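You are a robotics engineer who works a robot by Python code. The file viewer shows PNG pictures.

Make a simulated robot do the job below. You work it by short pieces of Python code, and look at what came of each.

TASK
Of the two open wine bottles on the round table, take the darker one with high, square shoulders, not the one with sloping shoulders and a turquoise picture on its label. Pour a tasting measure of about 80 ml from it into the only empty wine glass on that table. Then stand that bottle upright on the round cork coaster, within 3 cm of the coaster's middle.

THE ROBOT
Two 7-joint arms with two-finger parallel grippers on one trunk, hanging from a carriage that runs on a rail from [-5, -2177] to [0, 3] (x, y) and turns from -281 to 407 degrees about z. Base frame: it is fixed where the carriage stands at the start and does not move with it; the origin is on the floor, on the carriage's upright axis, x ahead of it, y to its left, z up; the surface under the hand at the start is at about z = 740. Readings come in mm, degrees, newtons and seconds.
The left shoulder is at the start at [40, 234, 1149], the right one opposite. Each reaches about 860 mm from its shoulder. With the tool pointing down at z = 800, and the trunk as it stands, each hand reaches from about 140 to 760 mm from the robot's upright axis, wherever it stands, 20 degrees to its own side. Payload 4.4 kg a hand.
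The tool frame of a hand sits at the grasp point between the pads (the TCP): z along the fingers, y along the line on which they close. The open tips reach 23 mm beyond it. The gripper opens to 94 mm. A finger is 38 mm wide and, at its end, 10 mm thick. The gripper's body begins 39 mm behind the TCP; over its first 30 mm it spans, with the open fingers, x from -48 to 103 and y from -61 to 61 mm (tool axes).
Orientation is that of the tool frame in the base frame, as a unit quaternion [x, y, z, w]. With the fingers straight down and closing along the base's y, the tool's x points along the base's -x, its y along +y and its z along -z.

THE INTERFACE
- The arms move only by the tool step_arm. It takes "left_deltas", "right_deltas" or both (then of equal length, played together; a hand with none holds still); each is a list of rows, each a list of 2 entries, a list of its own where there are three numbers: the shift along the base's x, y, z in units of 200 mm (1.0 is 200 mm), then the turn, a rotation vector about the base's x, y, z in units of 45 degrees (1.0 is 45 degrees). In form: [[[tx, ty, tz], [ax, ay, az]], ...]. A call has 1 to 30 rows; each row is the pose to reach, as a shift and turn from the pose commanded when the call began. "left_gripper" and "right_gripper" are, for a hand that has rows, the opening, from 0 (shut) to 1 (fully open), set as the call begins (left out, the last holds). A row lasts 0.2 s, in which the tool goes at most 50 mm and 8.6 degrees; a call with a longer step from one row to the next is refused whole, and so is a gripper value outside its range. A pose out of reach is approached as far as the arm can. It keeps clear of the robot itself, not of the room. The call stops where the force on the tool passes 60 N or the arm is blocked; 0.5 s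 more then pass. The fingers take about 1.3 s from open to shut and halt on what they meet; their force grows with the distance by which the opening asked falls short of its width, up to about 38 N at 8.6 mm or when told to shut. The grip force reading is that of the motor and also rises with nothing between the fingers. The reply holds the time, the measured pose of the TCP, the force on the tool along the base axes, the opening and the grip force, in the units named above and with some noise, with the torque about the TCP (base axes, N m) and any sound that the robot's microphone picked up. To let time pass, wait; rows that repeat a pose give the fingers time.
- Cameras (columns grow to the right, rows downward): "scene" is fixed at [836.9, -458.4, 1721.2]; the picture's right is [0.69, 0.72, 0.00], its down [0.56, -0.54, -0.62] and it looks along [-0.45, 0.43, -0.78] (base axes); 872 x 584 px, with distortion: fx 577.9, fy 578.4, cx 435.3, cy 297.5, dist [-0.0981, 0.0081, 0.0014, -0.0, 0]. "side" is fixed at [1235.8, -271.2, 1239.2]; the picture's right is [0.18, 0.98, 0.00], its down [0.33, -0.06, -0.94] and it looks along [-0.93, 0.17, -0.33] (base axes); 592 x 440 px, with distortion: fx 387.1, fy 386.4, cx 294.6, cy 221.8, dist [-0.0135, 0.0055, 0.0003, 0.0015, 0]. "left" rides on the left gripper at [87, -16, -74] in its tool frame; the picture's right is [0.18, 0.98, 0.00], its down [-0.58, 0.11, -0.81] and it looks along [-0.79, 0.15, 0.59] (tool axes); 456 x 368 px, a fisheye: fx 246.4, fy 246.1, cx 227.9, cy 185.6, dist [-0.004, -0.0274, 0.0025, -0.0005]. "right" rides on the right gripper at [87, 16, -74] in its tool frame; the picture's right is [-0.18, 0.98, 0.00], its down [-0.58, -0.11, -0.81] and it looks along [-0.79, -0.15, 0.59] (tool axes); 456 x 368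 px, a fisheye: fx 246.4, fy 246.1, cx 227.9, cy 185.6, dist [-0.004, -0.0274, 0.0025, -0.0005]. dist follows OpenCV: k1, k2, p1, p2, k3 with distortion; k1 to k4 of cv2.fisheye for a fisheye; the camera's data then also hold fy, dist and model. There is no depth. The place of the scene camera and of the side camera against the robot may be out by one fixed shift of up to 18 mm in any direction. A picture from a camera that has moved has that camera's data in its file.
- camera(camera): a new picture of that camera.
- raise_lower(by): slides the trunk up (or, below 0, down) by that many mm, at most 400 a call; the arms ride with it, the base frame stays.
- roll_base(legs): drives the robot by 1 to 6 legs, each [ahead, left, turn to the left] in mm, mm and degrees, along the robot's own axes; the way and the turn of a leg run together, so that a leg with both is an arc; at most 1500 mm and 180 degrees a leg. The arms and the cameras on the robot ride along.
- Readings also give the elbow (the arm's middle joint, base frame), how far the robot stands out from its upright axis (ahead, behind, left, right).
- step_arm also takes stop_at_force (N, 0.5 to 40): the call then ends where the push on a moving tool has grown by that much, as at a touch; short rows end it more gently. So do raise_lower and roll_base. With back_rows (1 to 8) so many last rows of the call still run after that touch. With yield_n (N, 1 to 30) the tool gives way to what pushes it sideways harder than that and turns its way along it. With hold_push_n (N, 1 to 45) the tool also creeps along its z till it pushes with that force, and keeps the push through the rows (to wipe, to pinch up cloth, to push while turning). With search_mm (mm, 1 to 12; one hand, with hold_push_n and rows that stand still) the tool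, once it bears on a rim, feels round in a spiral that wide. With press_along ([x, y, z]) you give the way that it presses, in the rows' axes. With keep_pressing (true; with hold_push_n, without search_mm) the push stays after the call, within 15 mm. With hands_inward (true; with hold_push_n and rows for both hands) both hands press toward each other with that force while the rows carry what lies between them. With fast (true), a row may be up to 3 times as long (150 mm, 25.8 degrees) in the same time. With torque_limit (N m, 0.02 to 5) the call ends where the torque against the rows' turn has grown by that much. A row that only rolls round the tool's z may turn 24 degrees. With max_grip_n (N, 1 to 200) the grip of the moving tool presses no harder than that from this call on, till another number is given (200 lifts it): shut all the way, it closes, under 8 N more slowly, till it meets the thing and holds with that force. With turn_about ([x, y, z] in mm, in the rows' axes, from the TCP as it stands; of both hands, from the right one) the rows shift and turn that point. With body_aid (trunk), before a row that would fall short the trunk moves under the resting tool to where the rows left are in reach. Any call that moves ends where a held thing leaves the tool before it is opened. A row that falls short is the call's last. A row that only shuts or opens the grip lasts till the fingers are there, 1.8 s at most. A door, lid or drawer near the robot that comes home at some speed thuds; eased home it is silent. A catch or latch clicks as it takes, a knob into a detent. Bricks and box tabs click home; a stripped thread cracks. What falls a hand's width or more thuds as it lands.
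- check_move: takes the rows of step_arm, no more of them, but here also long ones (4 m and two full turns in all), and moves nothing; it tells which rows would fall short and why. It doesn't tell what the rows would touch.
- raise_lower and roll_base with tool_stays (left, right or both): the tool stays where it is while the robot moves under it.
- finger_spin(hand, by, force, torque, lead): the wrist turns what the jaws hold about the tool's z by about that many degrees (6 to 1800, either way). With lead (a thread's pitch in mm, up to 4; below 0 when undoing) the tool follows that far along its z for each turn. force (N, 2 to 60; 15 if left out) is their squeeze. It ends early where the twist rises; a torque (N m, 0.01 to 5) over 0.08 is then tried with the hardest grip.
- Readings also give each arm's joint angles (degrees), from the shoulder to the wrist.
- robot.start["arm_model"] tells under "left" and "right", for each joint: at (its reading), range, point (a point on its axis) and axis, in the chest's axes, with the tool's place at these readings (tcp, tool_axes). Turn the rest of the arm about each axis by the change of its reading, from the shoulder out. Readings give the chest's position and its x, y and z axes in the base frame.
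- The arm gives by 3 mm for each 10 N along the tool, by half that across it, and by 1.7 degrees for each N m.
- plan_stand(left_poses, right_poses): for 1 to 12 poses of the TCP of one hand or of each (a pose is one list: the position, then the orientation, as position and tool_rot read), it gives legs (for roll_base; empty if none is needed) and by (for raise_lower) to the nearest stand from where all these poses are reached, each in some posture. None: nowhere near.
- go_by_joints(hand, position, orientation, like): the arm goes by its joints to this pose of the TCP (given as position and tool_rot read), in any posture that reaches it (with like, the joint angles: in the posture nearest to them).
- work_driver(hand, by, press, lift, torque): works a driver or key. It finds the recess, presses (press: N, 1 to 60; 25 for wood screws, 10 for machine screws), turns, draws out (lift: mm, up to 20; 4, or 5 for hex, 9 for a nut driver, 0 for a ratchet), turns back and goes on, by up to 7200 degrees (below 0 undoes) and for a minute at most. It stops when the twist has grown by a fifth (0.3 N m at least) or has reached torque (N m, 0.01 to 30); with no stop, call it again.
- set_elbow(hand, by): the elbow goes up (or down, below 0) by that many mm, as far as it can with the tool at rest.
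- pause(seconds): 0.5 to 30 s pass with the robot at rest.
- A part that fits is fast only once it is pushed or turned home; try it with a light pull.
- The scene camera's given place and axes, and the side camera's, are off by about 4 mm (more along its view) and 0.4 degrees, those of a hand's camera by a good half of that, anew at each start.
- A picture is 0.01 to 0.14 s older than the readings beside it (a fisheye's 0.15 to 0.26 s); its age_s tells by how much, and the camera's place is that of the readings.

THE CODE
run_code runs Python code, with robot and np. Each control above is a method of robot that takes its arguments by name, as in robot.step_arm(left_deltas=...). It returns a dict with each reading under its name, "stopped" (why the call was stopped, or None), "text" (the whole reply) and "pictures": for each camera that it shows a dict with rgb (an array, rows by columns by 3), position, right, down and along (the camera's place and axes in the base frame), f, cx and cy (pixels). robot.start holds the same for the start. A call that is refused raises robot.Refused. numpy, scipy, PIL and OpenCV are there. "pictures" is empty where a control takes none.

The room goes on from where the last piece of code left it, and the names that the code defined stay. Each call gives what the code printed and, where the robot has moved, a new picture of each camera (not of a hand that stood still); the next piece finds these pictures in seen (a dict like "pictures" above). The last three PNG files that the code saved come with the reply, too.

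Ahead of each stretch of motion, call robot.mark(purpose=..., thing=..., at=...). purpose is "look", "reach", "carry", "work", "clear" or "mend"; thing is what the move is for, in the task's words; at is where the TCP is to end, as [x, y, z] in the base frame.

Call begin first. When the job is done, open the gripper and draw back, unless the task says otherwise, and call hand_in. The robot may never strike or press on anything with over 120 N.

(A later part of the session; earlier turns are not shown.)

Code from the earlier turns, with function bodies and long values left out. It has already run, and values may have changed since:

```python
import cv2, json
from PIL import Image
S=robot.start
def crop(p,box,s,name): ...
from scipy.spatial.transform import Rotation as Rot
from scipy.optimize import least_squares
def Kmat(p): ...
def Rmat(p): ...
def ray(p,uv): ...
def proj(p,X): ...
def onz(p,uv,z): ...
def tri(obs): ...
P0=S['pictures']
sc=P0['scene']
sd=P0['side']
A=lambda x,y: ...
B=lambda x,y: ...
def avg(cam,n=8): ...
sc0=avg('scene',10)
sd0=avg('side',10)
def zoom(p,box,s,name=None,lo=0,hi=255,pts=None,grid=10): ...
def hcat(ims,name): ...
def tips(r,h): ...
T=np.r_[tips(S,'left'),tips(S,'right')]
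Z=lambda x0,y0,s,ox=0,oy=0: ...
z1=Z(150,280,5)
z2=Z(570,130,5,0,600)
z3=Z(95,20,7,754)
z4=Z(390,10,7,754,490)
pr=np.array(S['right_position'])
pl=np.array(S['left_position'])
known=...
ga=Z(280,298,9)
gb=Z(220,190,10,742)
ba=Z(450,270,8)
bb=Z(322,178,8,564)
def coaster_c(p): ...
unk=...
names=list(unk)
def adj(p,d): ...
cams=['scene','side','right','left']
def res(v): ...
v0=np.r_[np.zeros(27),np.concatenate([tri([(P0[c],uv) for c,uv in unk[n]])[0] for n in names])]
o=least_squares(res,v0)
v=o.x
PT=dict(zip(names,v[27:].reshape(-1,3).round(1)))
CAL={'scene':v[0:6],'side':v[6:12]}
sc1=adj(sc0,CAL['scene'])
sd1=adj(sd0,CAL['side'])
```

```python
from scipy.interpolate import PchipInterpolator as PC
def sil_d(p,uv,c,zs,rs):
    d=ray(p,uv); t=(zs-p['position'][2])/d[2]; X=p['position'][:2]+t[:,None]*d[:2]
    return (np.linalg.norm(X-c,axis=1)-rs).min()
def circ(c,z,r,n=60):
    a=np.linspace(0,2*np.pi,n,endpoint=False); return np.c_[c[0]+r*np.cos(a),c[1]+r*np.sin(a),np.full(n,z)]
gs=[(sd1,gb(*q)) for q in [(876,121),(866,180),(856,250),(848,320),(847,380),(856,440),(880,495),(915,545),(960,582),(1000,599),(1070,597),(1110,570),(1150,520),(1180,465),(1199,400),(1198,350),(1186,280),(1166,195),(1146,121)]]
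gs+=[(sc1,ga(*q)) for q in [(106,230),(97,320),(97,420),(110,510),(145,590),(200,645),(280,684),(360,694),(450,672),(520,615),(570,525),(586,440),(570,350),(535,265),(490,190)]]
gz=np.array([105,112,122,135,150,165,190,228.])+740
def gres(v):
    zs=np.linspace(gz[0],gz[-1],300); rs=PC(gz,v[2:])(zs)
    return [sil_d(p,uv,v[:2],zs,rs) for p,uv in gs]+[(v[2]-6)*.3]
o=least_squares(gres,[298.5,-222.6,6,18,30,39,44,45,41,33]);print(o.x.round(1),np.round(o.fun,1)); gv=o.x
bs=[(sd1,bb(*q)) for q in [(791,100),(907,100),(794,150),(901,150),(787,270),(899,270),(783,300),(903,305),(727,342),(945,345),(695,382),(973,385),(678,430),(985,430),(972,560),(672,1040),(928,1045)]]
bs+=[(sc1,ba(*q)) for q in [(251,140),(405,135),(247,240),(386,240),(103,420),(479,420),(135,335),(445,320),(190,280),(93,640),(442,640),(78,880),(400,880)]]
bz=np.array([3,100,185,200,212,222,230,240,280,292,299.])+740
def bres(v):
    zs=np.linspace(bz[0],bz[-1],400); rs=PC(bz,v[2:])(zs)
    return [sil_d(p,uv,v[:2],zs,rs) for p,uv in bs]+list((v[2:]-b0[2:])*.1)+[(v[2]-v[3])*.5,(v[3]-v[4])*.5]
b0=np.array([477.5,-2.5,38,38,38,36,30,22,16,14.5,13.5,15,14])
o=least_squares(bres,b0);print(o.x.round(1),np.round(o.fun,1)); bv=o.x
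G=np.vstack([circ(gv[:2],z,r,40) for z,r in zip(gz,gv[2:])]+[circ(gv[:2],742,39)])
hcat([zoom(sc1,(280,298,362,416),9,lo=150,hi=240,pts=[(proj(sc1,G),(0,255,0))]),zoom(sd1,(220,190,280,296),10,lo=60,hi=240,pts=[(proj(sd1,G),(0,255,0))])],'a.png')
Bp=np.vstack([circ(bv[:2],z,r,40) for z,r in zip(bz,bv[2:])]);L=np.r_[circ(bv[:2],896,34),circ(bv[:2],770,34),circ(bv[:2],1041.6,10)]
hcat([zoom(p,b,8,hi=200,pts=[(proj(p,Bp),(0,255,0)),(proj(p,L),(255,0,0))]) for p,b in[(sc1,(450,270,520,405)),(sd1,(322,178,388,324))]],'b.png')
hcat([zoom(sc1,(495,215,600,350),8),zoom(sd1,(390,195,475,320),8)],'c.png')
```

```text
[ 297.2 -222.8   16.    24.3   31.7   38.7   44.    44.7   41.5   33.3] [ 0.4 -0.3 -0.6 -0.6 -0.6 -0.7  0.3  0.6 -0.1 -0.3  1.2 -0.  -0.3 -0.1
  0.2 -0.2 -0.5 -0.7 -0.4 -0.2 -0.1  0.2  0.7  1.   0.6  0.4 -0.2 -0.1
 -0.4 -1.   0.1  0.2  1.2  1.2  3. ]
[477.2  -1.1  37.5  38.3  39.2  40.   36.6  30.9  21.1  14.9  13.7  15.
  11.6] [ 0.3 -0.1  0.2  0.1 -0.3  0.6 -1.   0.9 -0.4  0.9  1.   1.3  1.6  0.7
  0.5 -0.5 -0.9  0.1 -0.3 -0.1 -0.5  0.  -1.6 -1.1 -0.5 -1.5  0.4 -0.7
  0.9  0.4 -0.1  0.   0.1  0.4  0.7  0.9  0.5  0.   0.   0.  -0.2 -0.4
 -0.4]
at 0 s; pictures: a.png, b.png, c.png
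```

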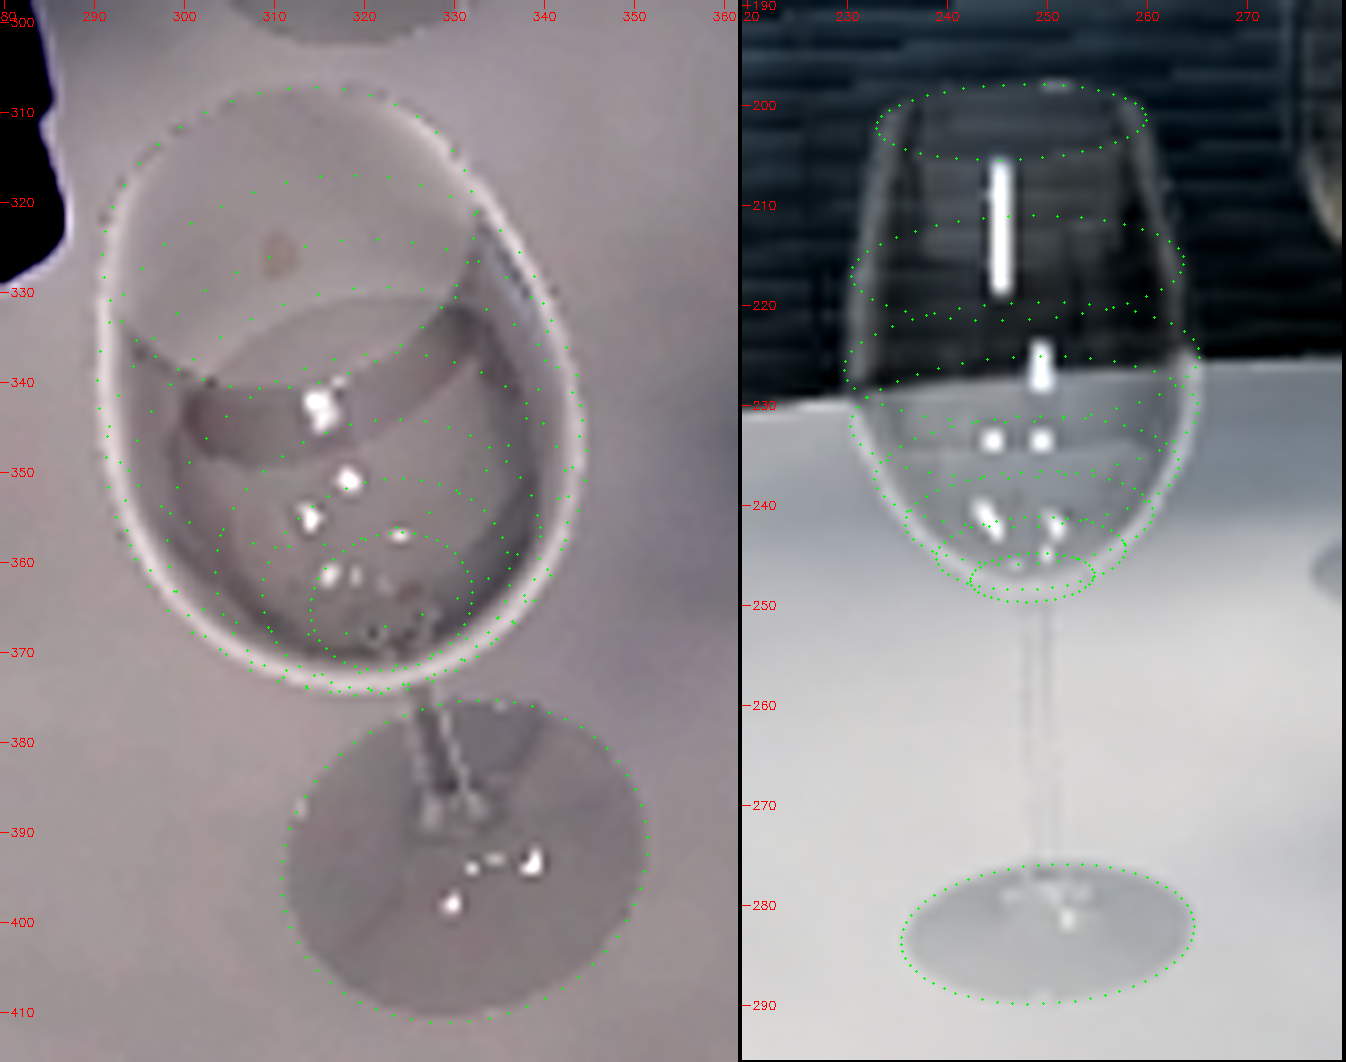

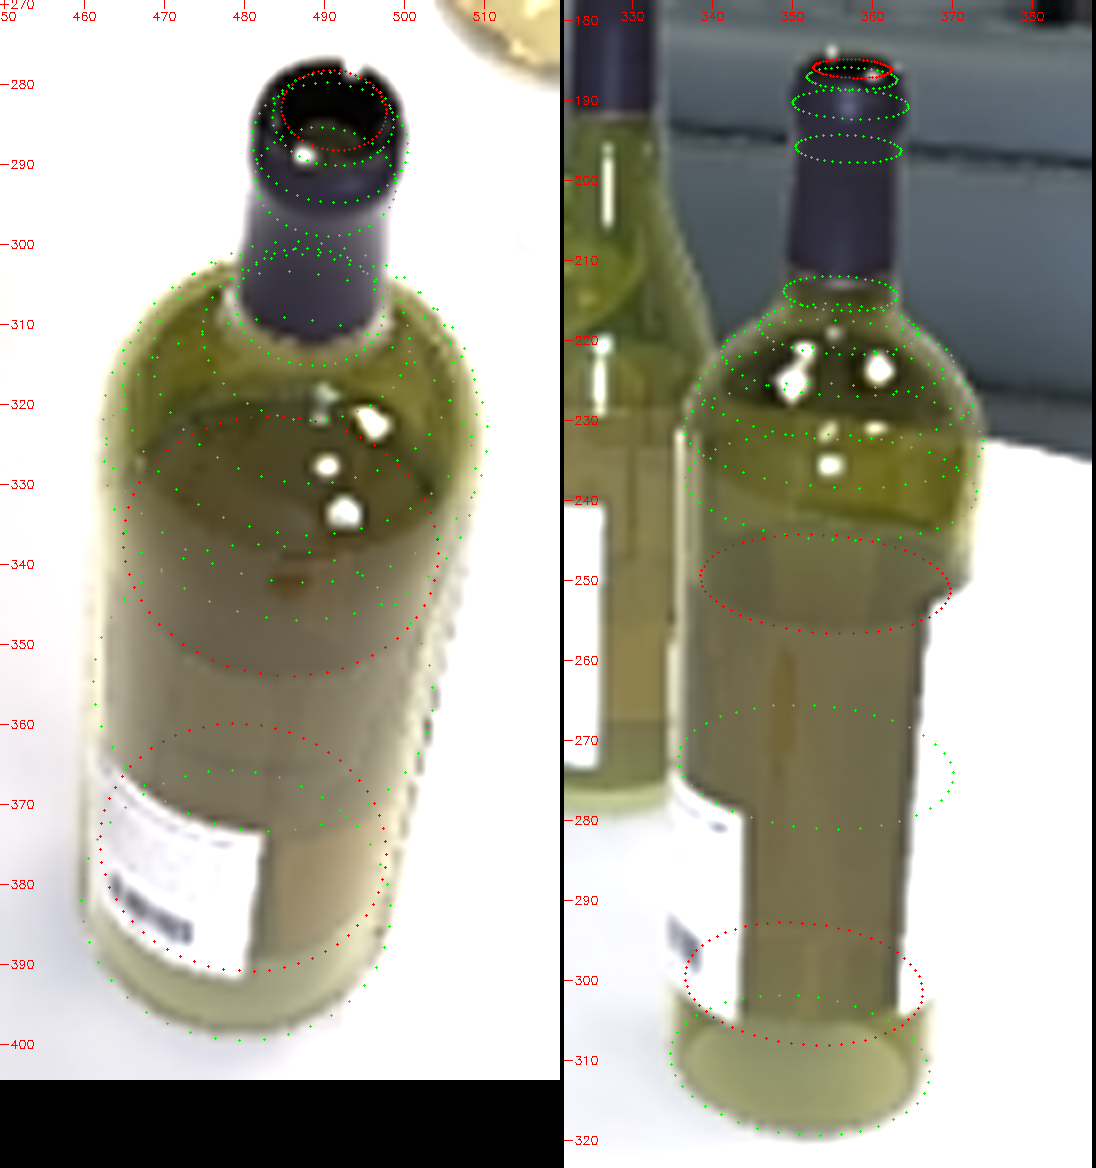

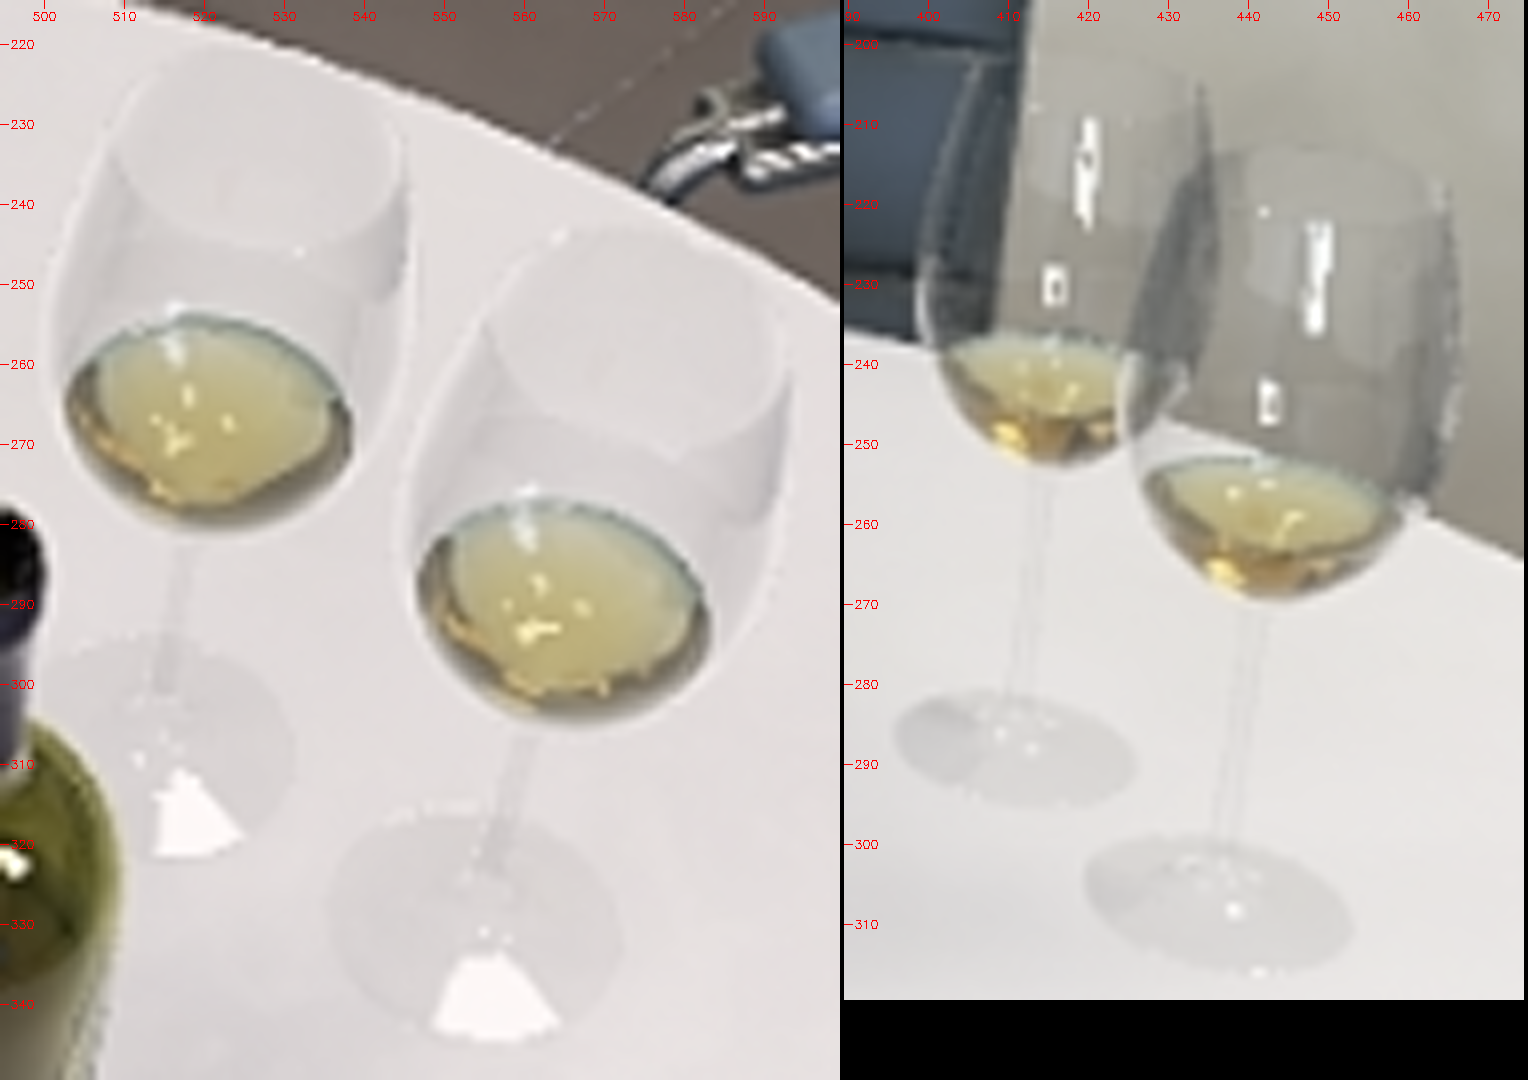

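```python
BC=np.array([477.4,-1.8]);GC=np.array([298.,-222.7]);CC=np.array([668.1,-191.3])
gin=PC(np.r_[841,gz],np.r_[0,gv[2:]-[3,2.7,2.3,2,1.8,1.8,1.8,1.8]])
zz=np.arange(841,968,.1);gV=np.cumsum(np.pi*gin(zz)**2*.1)/1000
print([(V,round(float(np.interp(V,gV,zz)),1),round(float(gin(np.interp(V,gV,zz))),1)) for V in(10,20,40,50,60,70,80,90,100)],gV[-1])
bin_=PC([35,190,200,212,222,230,240,301],[34.5,34.5,34.5,31.5,26,17,10.5,9.5])
hh=np.arange(35,301,.5);rr=bin_(hh)
def keep(t,head=0):
    t=np.radians(t); d=-9.5+((301-hh)*np.cos(t)+head)/np.sin(t); u=np.clip(-d/rr,-1,1)
    return np.sum(rr**2*(np.arccos(u)-u*np.sqrt(1-u*u)))*.5/1000
print('V0',np.sum(np.pi*rr[hh<157]**2)*.5/1000,[(t,round(keep(t))) for t in (70,75,78,80,81,82,83,84,85,86,87,88,90)])
def Rtool(az,roll=0,pitch=0):
    R0=Rot.from_matrix(np.array([[0,0,1],[0,-1,0],[1,0,0.]]).T) # x up, z ahead
    return Rot.from_euler('z',az,degrees=True)*Rot.from_euler('x',-roll,degrees=True)*Rot.from_euler('y',pitch,degrees=True)*R0
AM=S['arm_model']
def fk(h,q,chest=(0.3,-0.9,1148.8),yaw=0):
    m=AM[h];R=np.eye(3);t=np.zeros(3);pts=[]
    for i in range(7):
        p=np.array(m['point'][i]);pts.append(R@p+t)
        Ri=Rot.from_rotvec(np.array(m['axis'][i])*np.radians(q[i]-m['at'][i])).as_matrix()
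        t=R@(p-Ri@p)+t;R=R@Ri
    pts.append(R@np.array(m['tcp'])+t);Y=Rot.from_euler('z',yaw,degrees=True).as_matrix()
    return np.array(pts)@Y.T+chest,Rot.from_matrix(Y@R@np.array(m['tool_axes']).T)
def ik(h,P,R,q0,w=.02,**k):
    lo,hi=np.array(AM[h]['range']).T
    def f(q):
        p,r=fk(h,q,**k); return np.r_[p[-1]-P,(r*R.inv()).as_rotvec()*300,(q-q0)*w]
    o=least_squares(f,np.clip(q0,lo+.01,hi-.01),bounds=(lo,hi)); return o.x,np.linalg.norm(o.fun[:6])
np.set_printoptions(suppress=True,linewidth=160)
R0r=Rot.from_quat(S['right_tool_rot']);q0=np.array(S['right_joint angles'])
for az in(45,60,75,90):
  for roll in (0,180):
    R=Rtool(az,roll);P=np.r_[BC,865]
    q,e=ik('right',P,R,q0);print(az,roll,'turn',np.degrees((R*R0r.inv()).magnitude()).round(),q.round(),round(e,1),fk('right',q)[0][3].round())
    try:
        r=robot.check_move(right_deltas=[[list((P-pr)/200),list(np.degrees((R*R0r.inv()).as_rotvec())/45)]]);print(r['text'])
    except robot.Refused as ex: print(ex)
```

```text
[(10, 853.3, 22.8), (20, 858.4, 26.9), (40, 865.7, 31.7), (50, 868.7, 33.5), (60, 871.4, 35.0), (70, 873.9, 36.2), (80, 876.3, 37.3), (90, 878.5, 38.3), (100, 880.6, 39.3)] 526.5666643434816
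V0 456.19224002410067 [(70, 707), (75, 676), (78, 637), (80, 596), (81, 568), (82, 535), (83, 500), (84, 462), (85, 424), (86, 384), (87, 344), (88, 305), (90, 227)]
45 0 turn 149.0 [ 30.  32. -67. 112. -41. -23. -99.] 0.0 [ 219. -410.  868.]
every row is in reach
45 180 turn 98.0 [  12.   20.  -42.  112. -164.   16. -172.] 2.2 [ 138. -346.  803.]
every row is in reach
60 0 turn 139.0 [  33.   34.  -66.  108.  -32.   -3. -105.] 0.0 [ 229. -422.  883.]
every row is in reach
60 180 turn 104.0 [  30.   33.  -62.  108. -146.    3. -172.] 0.0 [ 217. -416.  871.]
every row is in reach
75 0 turn 129.0 [  42.   36.  -73.  102.  -16.   14. -114.] 0.0 [ 262. -431.  917.]
every row is in reach
75 180 turn 112.0 [  61.   37. -100.  102. -128.  -20. -172.] 0.0 [ 317. -435.  992.]
every row is in reach
90 0 turn 120.0 [  54.   35.  -86.   94.   -7.   32. -118.] 0.0 [ 304. -424.  960.]
every row is in reach
90 180 turn 120.0 [  78.   30. -121.   94. -136.  -39. -156.] 0.0 [ 366. -401. 1061.]
right hand would fall short: row 1 (row 1: joint 7 at its end (1 is at the shoulder); short by 204.0 mm and 44.0 degrees; another posture of the arm reaches the last pose; with body_aid the robot looks for a place from which the rows are in reach)
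at 0 s; pictures: scene, side
```

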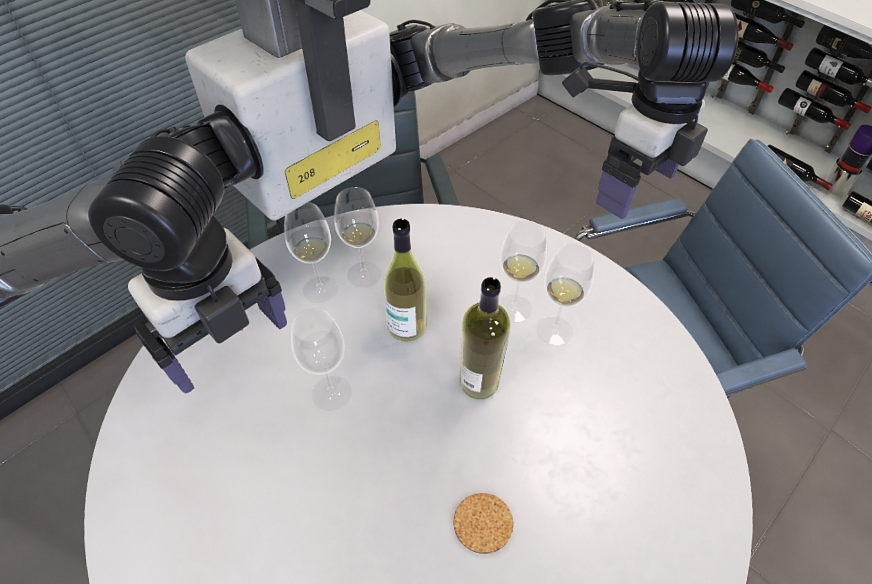

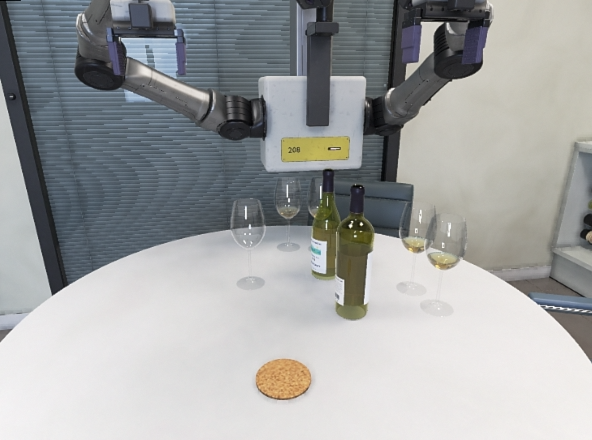

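```python
print({k:v for k,v in r.items() if k!='pictures'})
OBS={'empty':(GC,45,969),'b2':((281,-11.6),41,1037),'g1':((75,-83),45,969),'g2':((108,13),45,969),'g3':((404,186),45,969),'g4':((500,202),45,969)}
def clear(p):
    X=np.vstack([np.linspace(p[1],p[3],25),np.linspace(p[3],p[5],25),np.linspace(p[5],p[7],10)]);o={}
    for k,(c,r,t) in OBS.items():
        o[k]=np.min(np.hypot(np.maximum(np.linalg.norm(X[:,:2]-c,axis=1)-r,0),np.maximum(X[:,2]-t,0)))-52
    k=min(o,key=o.get);return k,round(o[k])
def dirv(az): return np.array([np.cos(np.radians(az)),np.sin(np.radians(az)),0])
def slerp(Ra,Rb,t): return Rot.from_rotvec((Rb*Ra.inv()).as_rotvec()*t)*Ra
def sim(way,q,**k):
    P,R=fk('right',q,**k);P=P[-1]
    for n,Pn,Rn in way:
        worst=('',999)
        for t in np.linspace(0,1,11)[1:]:
            q,e=ik('right',P+(Pn-P)*t,slerp(R,Rn,t),q,**k);c=clear(fk('right',q,**k)[0])
            if c[1]<worst[1]:worst=c
        P,R=Pn,Rn;print(' ',n,q.round(),round(e,1),fk('right',q,**k)[0][3].round(),c,worst)
for az in(90,105,120):
    print(az);g=np.r_[BC,868]-5*dirv(az)
    sim([('pre',g-110*dirv(az),Rtool(az)),('grasp',g,Rtool(az)),('lift',g+[0,-40,80],Rtool(az)),('mid',np.array([470,-300,950]),Rtool(55,10)),('pour',np.r_[GC,985]+180*dirv(-55),Rtool(35,86)),('up',np.array([470,-350,940]),Rtool(40,0)),('coaster',np.r_[CC,875],Rtool(45))],q0)
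```

```text
{'stopped': None, 'text': 'right hand would fall short: row 1 (row 1: joint 7 at its end (1 is at the shoulder); short by 204.0 mm and 44.0 degrees; another posture of the arm reaches the last pose; with body_aid the robot looks for a place from which the rows are in reach)', 'right hand would fall short': 'row 1 (row 1: joint 7 at its end (1 is at the shoulder); short by 204.0 mm and 44.0 degrees; another posture of the arm reaches the last pose; with body_aid the robot looks for a place from which the rows are in reach)'}
90
  pre [  60.   48.  -94.   95.    4.   44. -126.] 0.0 [ 276. -493. 1011.] ('empty', 72) ('empty', 72)
  grasp [  60.   36.  -93.   94.    5.   32. -127.] 0.0 [ 317. -429.  984.] ('empty', 27) ('empty', 27)
  lift [  68.   44.  -94.  104.    6.   30. -120.] 0.0 [ 309. -474. 1040.] ('empty', 48) ('empty', 30)
  mid [  43.   78.  -71.  113.   29.   27. -152.] 0.0 [ 122. -595. 1075.] ('empty', 88) ('empty', 49)
  pour [ -37.   61.   23.  129.  -33.   11. -172.] 0.0 [ -41. -569.  996.] ('empty', 84) ('empty', 80)
  up [  -8.   68.  -12.  115.    6.   14. -125.] 0.0 [  51. -581. 1002.] ('empty', 111) ('empty', 86)
  coaster [  43.   38.  -57.   77.   -7.   16. -118.] 0.0 [ 265. -447.  935.] ('empty', 90) ('empty', 90)
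105
  pre [  67.   39.  -99.   79.   -0.   64. -120.] 0.0 [ 322. -448. 1022.] ('empty', 95) ('empty', 95)
  grasp [  65.   31.  -99.   85.    0.   50. -120.] 0.0 [ 344. -402. 1004.] ('empty', 47) ('empty', 47)
  lift [  73.   39.  -99.   95.    1.   49. -114.] 0.0 [ 334. -450. 1055.] ('empty', 72) ('empty', 49)
  mid [  47.   78.  -76.  113.   31.   27. -154.] 0.0 [ 125. -595. 1081.] ('empty', 88) ('empty', 66)
  pour [ -37.   61.   23.  129.  -33.   11. -172.] 0.0 [ -41. -569.  996.] ('empty', 84) ('empty', 80)
  up [  -8.   68.  -12.  115.    6.   14. -125.] 0.0 [  51. -581. 1002.] ('empty', 111) ('empty', 86)
  coaster [  43.   38.  -57.   77.   -7.   16. -118.] 0.0 [ 265. -447.  935.] ('empty', 90) ('empty', 90)
120
  pre [  69.   27. -101.   59.   -4.   86. -117.] 0.0 [ 362. -381. 1020.] ('empty', 61) ('empty', 61)
  grasp [  68.   25. -101.   74.   -4.   68. -117.] 0.0 [ 365. -365. 1011.] ('empty', 48) ('empty', 48)
  lift [  75.   34. -100.   85.   -3.   67. -111.] 0.0 [ 357. -416. 1060.] ('empty', 85) ('empty', 52)
  mid [  49.   78.  -78.  113.   32.   27. -155.] 0.0 [ 126. -595. 1083.] ('empty', 88) ('empty', 72)
  pour [ -37.   61.   23.  129.  -33.   11. -172.] 0.0 [ -41. -569.  996.] ('empty', 84) ('empty', 80)
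  up [  -8.   68.  -12.  115.    6.   14. -125.] 0.0 [  51. -581. 1002.] ('empty', 111) ('empty', 86)
  coaster [  43.   38.  -57.   77.   -7.   16. -118.] 0.0 [ 265. -447.  935.] ('empty', 90) ('empty', 90)
at 0 s; pictures: none, as the robot has not moved
```

```python
CMD={'P':pr.copy(),'R':Rot.from_quat([0,1,0,0])}
def rows(poses): return [[list(map(float,(np.array(P)-CMD['P'])/200)),list(map(float,np.degrees((R*CMD['R'].inv()).as_rotvec())/45))] for P,R in poses]
az=105;g=np.r_[BC,868]-5*dirv(az)
for paz in(15,25,35,45,55):
    way=[(g-110*dirv(az),Rtool(az)),(g,Rtool(az)),(g+[10,-40,70],Rtool(az)),(np.array([490,-300,930]),Rtool(60,10)),(np.r_[GC,930]+190*dirv(paz-90),Rtool(paz,50)),(np.r_[GC,985]+180*dirv(paz-90),Rtool(paz,92)),(np.array([470,-350,940]),Rtool(40,0)),(np.r_[CC,875],Rtool(45))]
    print(paz,robot.check_move(right_deltas=rows(way))['text'])
    for j5 in(-110,-80,-50):
        q,e=ik('right',*way[5],np.array([0,70,0,125,j5,10,-140.]));print('   ',q.round(),round(e,1),fk('right',q)[0][3].round(),clear(fk('right',q)[0]))
```

```text
15 every row is in reach
    [ -37.   32.   35.  140. -109.   22. -113.] 0.0 [-124. -451.  889.] ('empty', 84)
    [ -61.   57.   35.  140.  -59.  -13. -155.] 0.0 [-112. -559. 1035.] ('empty', 84)
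    [ -58.   55.   34.  140.  -52.  -11. -162.] 0.0 [-116. -553. 1023.] ('empty', 84)
25 every row is in reach
    [ -36.   44.   30.  135.  -87.   18. -130.] 0.0 [ -90. -508.  925.] ('empty', 84)
    [ -40.   49.   29.  135.  -84.   12. -131.] 0.0 [ -90. -527.  951.] ('empty', 84)
    [ -46.   56.   30.  135.  -64.    3. -150.] 0.0 [ -85. -553.  991.] ('empty', 84)
35 every row is in reach
    [ -25.   44.   25.  129.  -74.   29. -142.] 0.0 [ -45. -506.  902.] ('empty', 84)
    [ -28.   49.   24.  129.  -69.   24. -146.] 0.0 [ -47. -525.  926.] ('empty', 84)
    [ -32.   54.   23.  129.  -60.   18. -153.] 0.0 [ -47. -544.  953.] ('empty', 84)
45 every row is in reach
    [ -16.   45.   18.  123.  -67.   37. -148.] 0.0 [  -0. -508.  894.] ('empty', 84)
    [ -18.   50.   17.  123.  -61.   32. -153.] 0.0 [  -3. -528.  918.] ('empty', 84)
    [ -20.   55.   15.  123.  -52.   27. -160.] 0.0 [  -3. -548.  945.] ('empty', 84)
55 every row is in reach
    [  -6.   46.   11.  118.  -61.   45. -153.] 0.0 [  43. -509.  891.] ('empty', 84)
    [  -7.   51.    8.  118.  -55.   40. -157.] 0.0 [  41. -529.  915.] ('empty', 84)
    [  -8.   57.    4.  118.  -47.   36. -164.] 0.0 [  41. -549.  942.] ('empty', 84)
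at 0 s; pictures: scene, side
```

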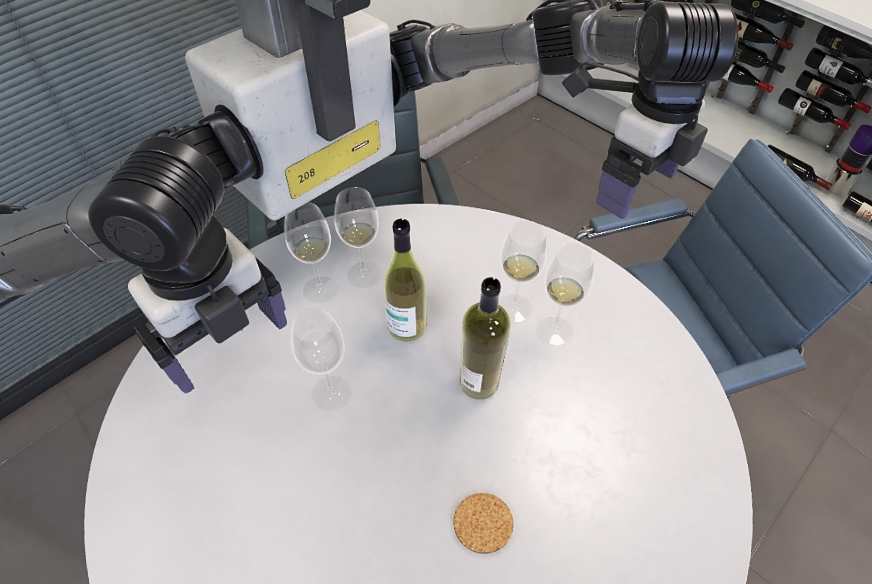

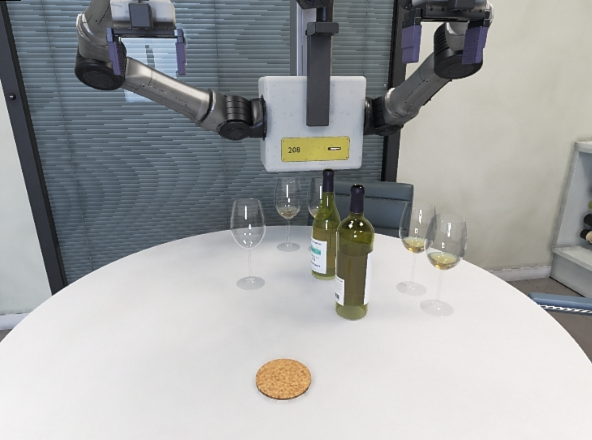

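```python
r=robot.camera(camera='right');print({k:v for k,v in r.items() if k!='pictures'})
def show(r):
    print({k.replace('right_',''):v for k,v in r.items() if k in('t','stopped','chest position') or not(k.startswith('left') or k in('text','pictures','chest axes','stands out','trunk travel left (down, up)','robot x, y, heading'))})
    print('clearance',clear(fk('right',r['right_joint angles'],chest=r['chest position'])[0]))
LOG=[]
def go(poses,quiet=False,**k):
    r=robot.step_arm(right_deltas=rows(poses),**k);LOG.append({a:b for a,b in r.items() if a!='pictures'})
    if r['stopped']: CMD.update(P=np.array(r['right_position']),R=Rot.from_quat(r['right_tool_rot']));print(r['text'])
    else: CMD.update(P=np.array(poses[-1][0],float),R=poses[-1][1])
    if not quiet: show(r)
    return r
def ease(n,a=.3):
    t=(np.arange(n)+.5)/n;v=np.minimum(1,np.minimum(t,1-t)/a);return np.cumsum(v)/v.sum()
def line(P,R,n): return [(CMD['P']+(np.array(P)-CMD['P'])*t,slerp(CMD['R'],R,t)) for t in ease(n)]
AZ=105;g=np.r_[BC,868]-5*dirv(AZ);pre=g-95*dirv(AZ)
robot.mark(purpose='reach',thing='darker wine bottle with high, square shoulders',at=[float(x) for x in g])
r=go(line([520,-225,1030],slerp(CMD['R'],Rtool(AZ),.8),16),right_gripper=1)
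```

```text
{'stopped': None, 'text': 'taken', 'taken': ''}
{'stopped': None, 't': 3.5, 'position': [519.4, -225.6, 1029.1], 'tool_rot': [0.365, 0.71, 0.366, -0.477], 'force': [0.2, 0.8, 0.2], 'wrist_torque': [0.02, 0.0, 0.01], 'opening': 94.2, 'gripper_force': 0.0, 'joint angles': [94.0, 50.5, -108.9, 83.1, -9.5, 79.8, -113.5], 'elbow': [300.4, -503.5, 1154.5], "right joints allow a turn about the tool's z of": [300.0, -70.0], 'chest position': [0.3, -0.8, 1149.1]}
clearance ('empty', 134)
at 4 s; pictures: scene, right, side
```

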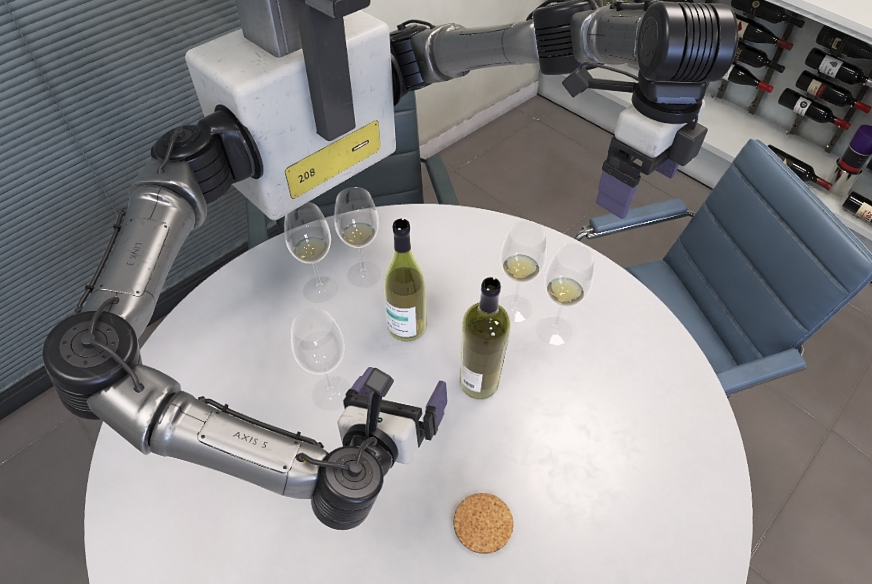

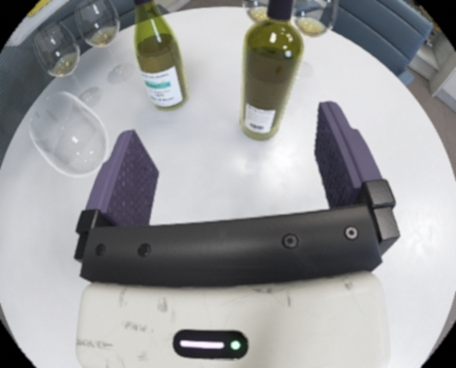

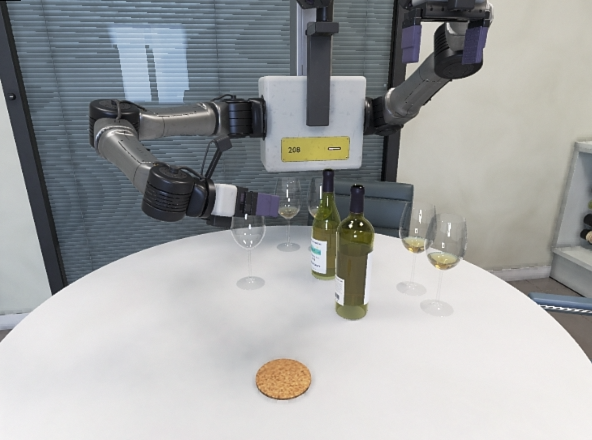

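```python
h1=avg('right',6)
hcat([zoom(h1,(20,80,120,185),8,lo=100,hi=230,pts=[(proj(h1,G),(255,0,0))]),zoom(h1,(228,0,318,148),7,pts=[(proj(h1,Bp),(255,0,0))])],'a.png')
T=tips(r,'right');a=adj(seen['scene'],CAL['scene']);b=adj(seen['side'],CAL['side'])
hcat([zoom(a,(340,355,460,440),7,pts=[(proj(a,T),(0,255,0))]),zoom(b,(225,175,295,235),8,pts=[(proj(b,T),(0,255,0))])],'b.png')
sim([('pre',pre,Rtool(AZ)),('g',g,Rtool(AZ))],np.array(r['right_joint angles']))
```

```text
pre [  70.   38. -105.   80.    5.   62. -124.] 0.0 [ 333. -441. 1033.] ('empty', 90) ('empty', 90)
  g [  69.   31. -104.   85.    6.   50. -124.] 0.0 [ 352. -400. 1018.] ('empty', 50) ('empty', 50)
at 4 s; pictures: a.png, b.png
```

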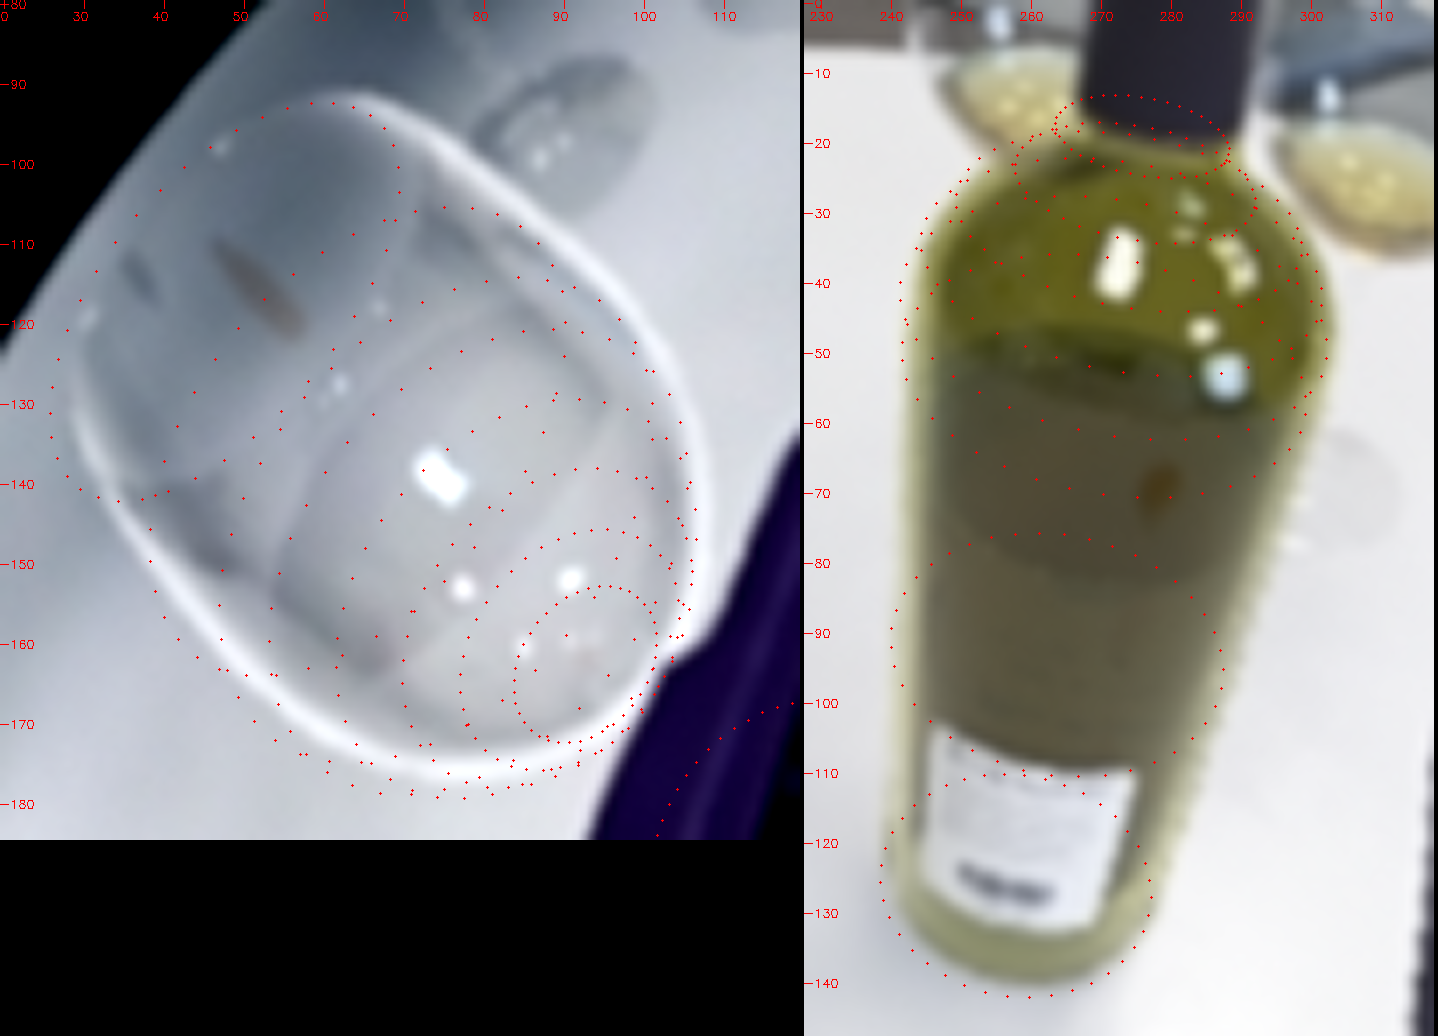

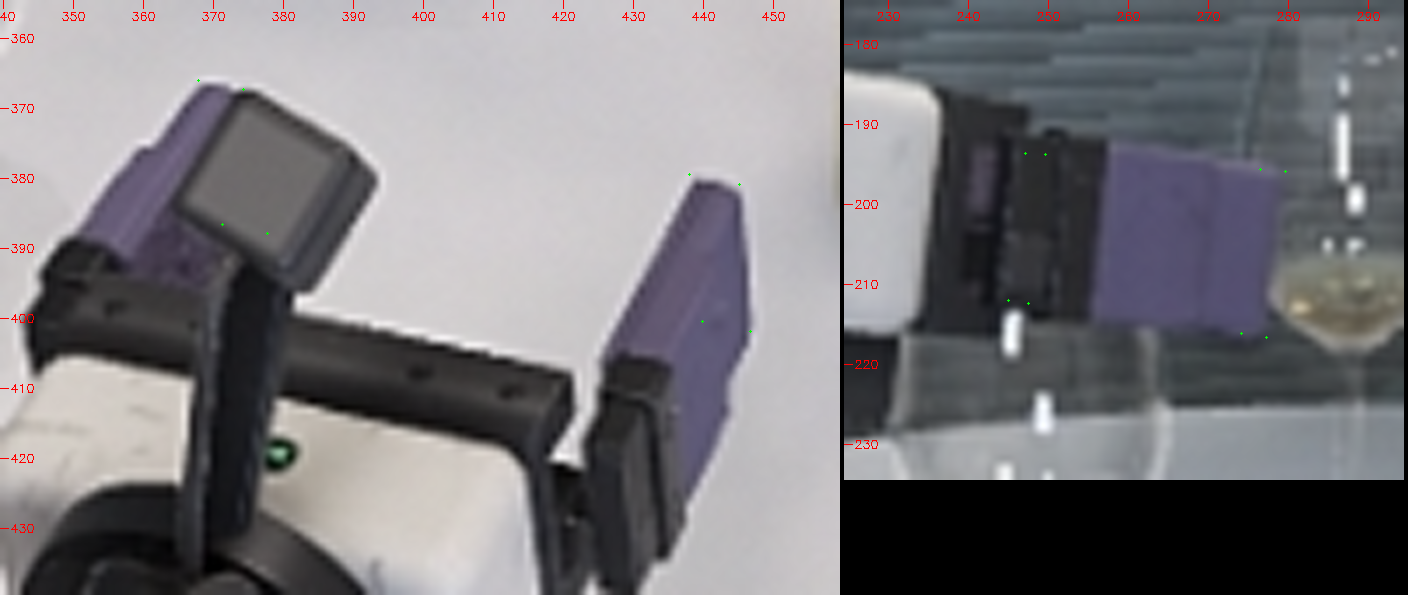

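```python
BC=np.array([478.5,-1.5]);g=np.r_[BC,868]-5*dirv(AZ);pre=g-85*dirv(AZ)
def bez(pts,t):
    p=[np.array(x,float) for x in pts]
    while len(p)>1:p=[a+(b-a)*t for a,b in zip(p,p[1:])]
    return p[0]
r=go([(bez([CMD['P'],pre-55*dirv(AZ)+[0,0,10],pre],t),slerp(CMD['R'],Rtool(AZ),t)) for t in ease(11)])
h2=avg('right',4);Bp2=np.vstack([circ(BC,z,38,60) for z in(742,800,868,897)])
zoom(h2,(100,0,400,260),4,'a.png',pts=[(proj(h2,Bp2),(255,0,0)),(proj(h2,tips(r,'right')),(0,255,0))],grid=20);
```

```text
{'stopped': None, 't': 6.1, 'position': [502.8, -87.4, 868.1], 'tool_rot': [0.427, 0.564, 0.43, -0.561], 'force': [-0.2, 0.2, -0.1], 'wrist_torque': [-0.01, 0.02, -0.01], 'opening': 94.2, 'gripper_force': 0.1, 'joint angles': [70.5, 36.7, -106.3, 79.8, 5.9, 61.4, -124.6], 'elbow': [334.7, -432.3, 1034.9], "right joints allow a turn about the tool's z of": [320.0, -90.0], 'chest position': [0.5, -0.9, 1148.7]}
clearance ('empty', 86)
at 6 s; pictures: scene, right, side, a.png
```

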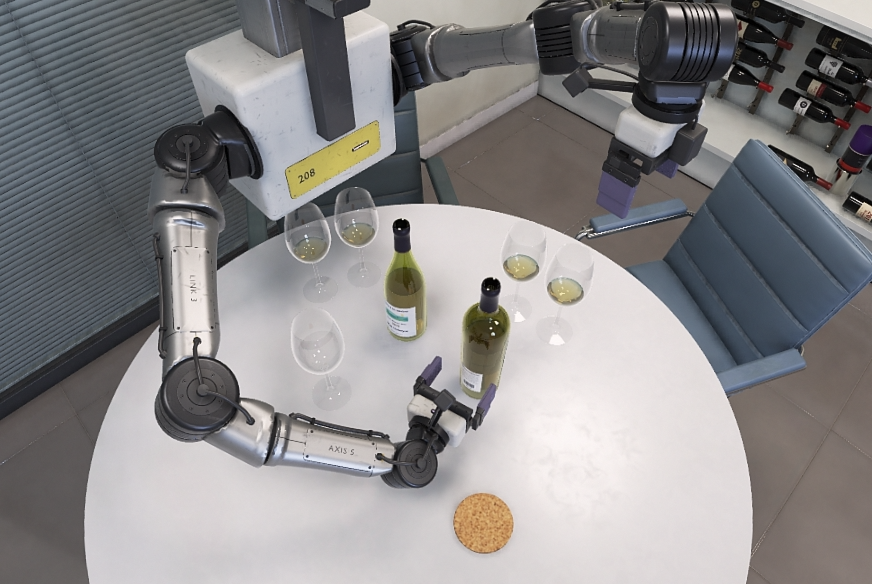

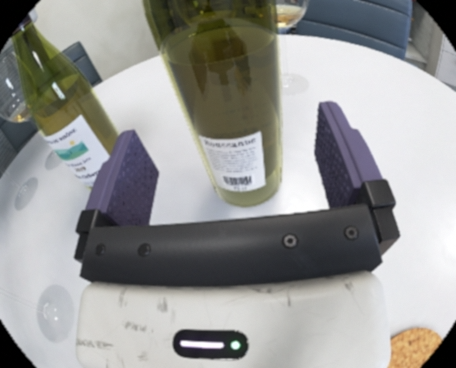

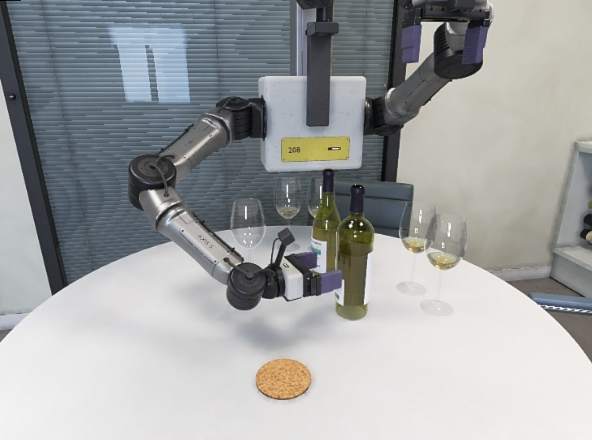

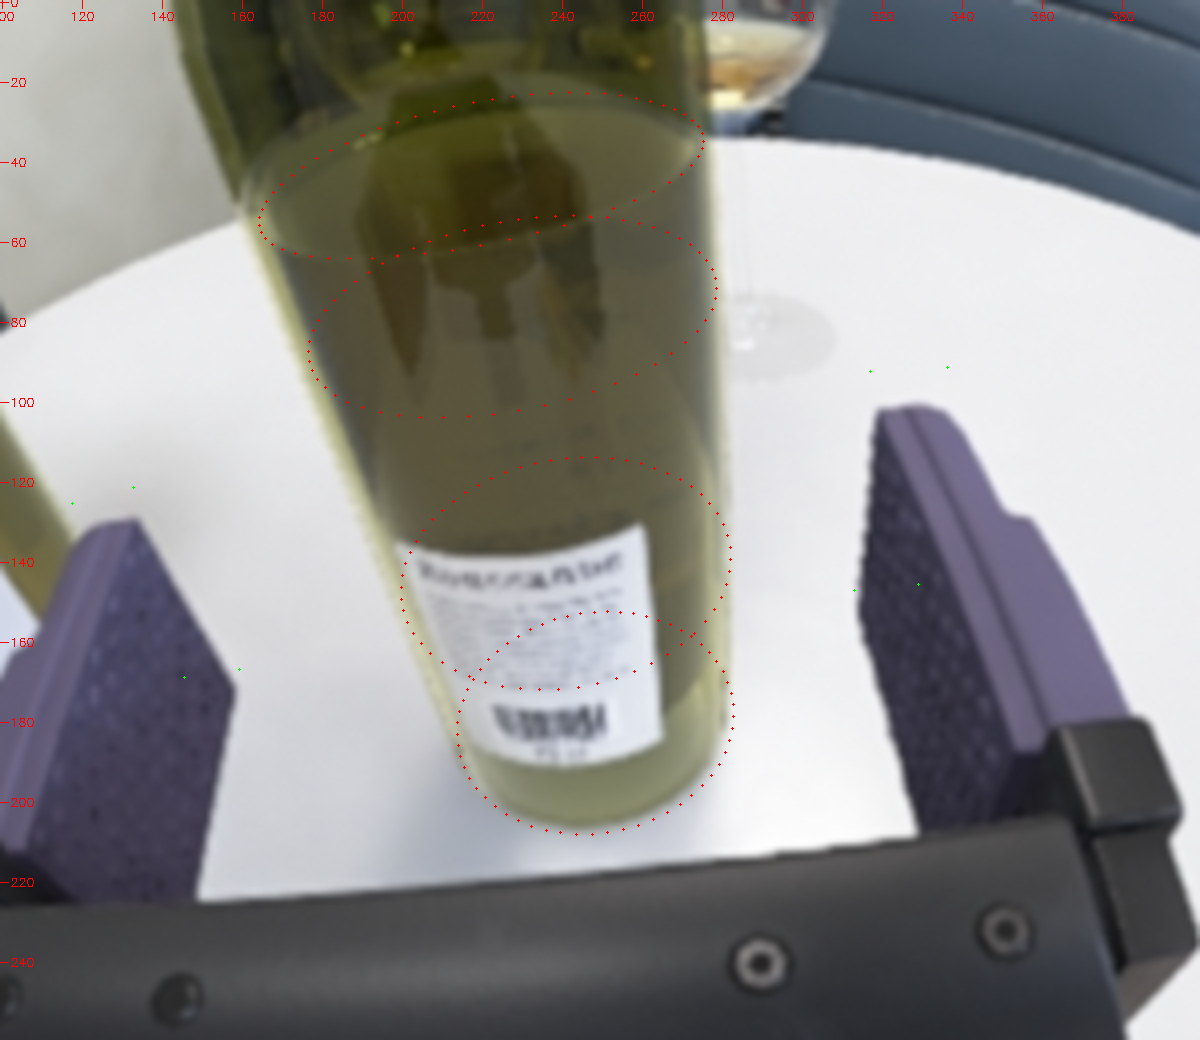

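```python
BC=np.array([477.2,-1.8]);g=np.r_[BC,868]-6*dirv(AZ)
r=go(line(g,Rtool(AZ),7))
assert not r['stopped'] and np.linalg.norm(r['right_force'])<2.5
r=go([(g,Rtool(AZ))]*3,right_gripper=0)
a=adj(r['pictures']['scene'],CAL['scene']);b=adj(r['pictures']['side'],CAL['side'])
hcat([zoom(p,bx,7,hi=220,pts=[(proj(p,Bp),(0,255,0))]) for p,bx in[(a,(430,270,530,405)),(b,(300,178,388,324))]],'b.png')
```

```text
{'stopped': None, 't': 8.0, 'position': [478.3, -7.7, 868.8], 'tool_rot': [0.429, 0.563, 0.43, -0.56], 'force': [-0.2, 0.9, 0.5], 'wrist_torque': [0.0, -0.01, 0.02], 'opening': 94.2, 'gripper_force': 0.0, 'joint angles': [69.1, 30.6, -105.0, 84.4, 6.7, 50.6, -125.3], 'elbow': [353.1, -399.9, 1022.0], "right joints allow a turn about the tool's z of": [320.0, -90.0], 'chest position': [-0.6, -0.4, 1149.7]}
clearance ('empty', 50)
{'stopped': None, 't': 9.1, 'position': [478.3, -7.5, 868.8], 'tool_rot': [0.429, 0.563, 0.431, -0.56], 'force': [2.2, 1.7, 0.4], 'mean force': [0.89, 0.74, 0.15], 'wrist_torque': [0.01, 0.01, -0.01], 'opening': 78.7, 'gripper_force': 38.2, 'joint angles': [69.1, 30.6, -105.0, 84.5, 6.7, 50.5, -125.2], 'elbow': [353.1, -399.9, 1022.0], "right joints allow a turn about the tool's z of": [320.0, -90.0], 'chest position': [-0.3, -0.0, 1149.7]}
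clearance ('empty', 50)
Traceback (most recent call last):
  File "code12", line 6, in <module>
    a=adj(r['pictures']['scene'],CAL['scene']);b=adj(r['pictures']['side'],CAL['side'])
          ~~~~~~~~~~~~~^^^^^^^^^
KeyError: 'scene'
at 9 s; pictures: scene, right, side
```

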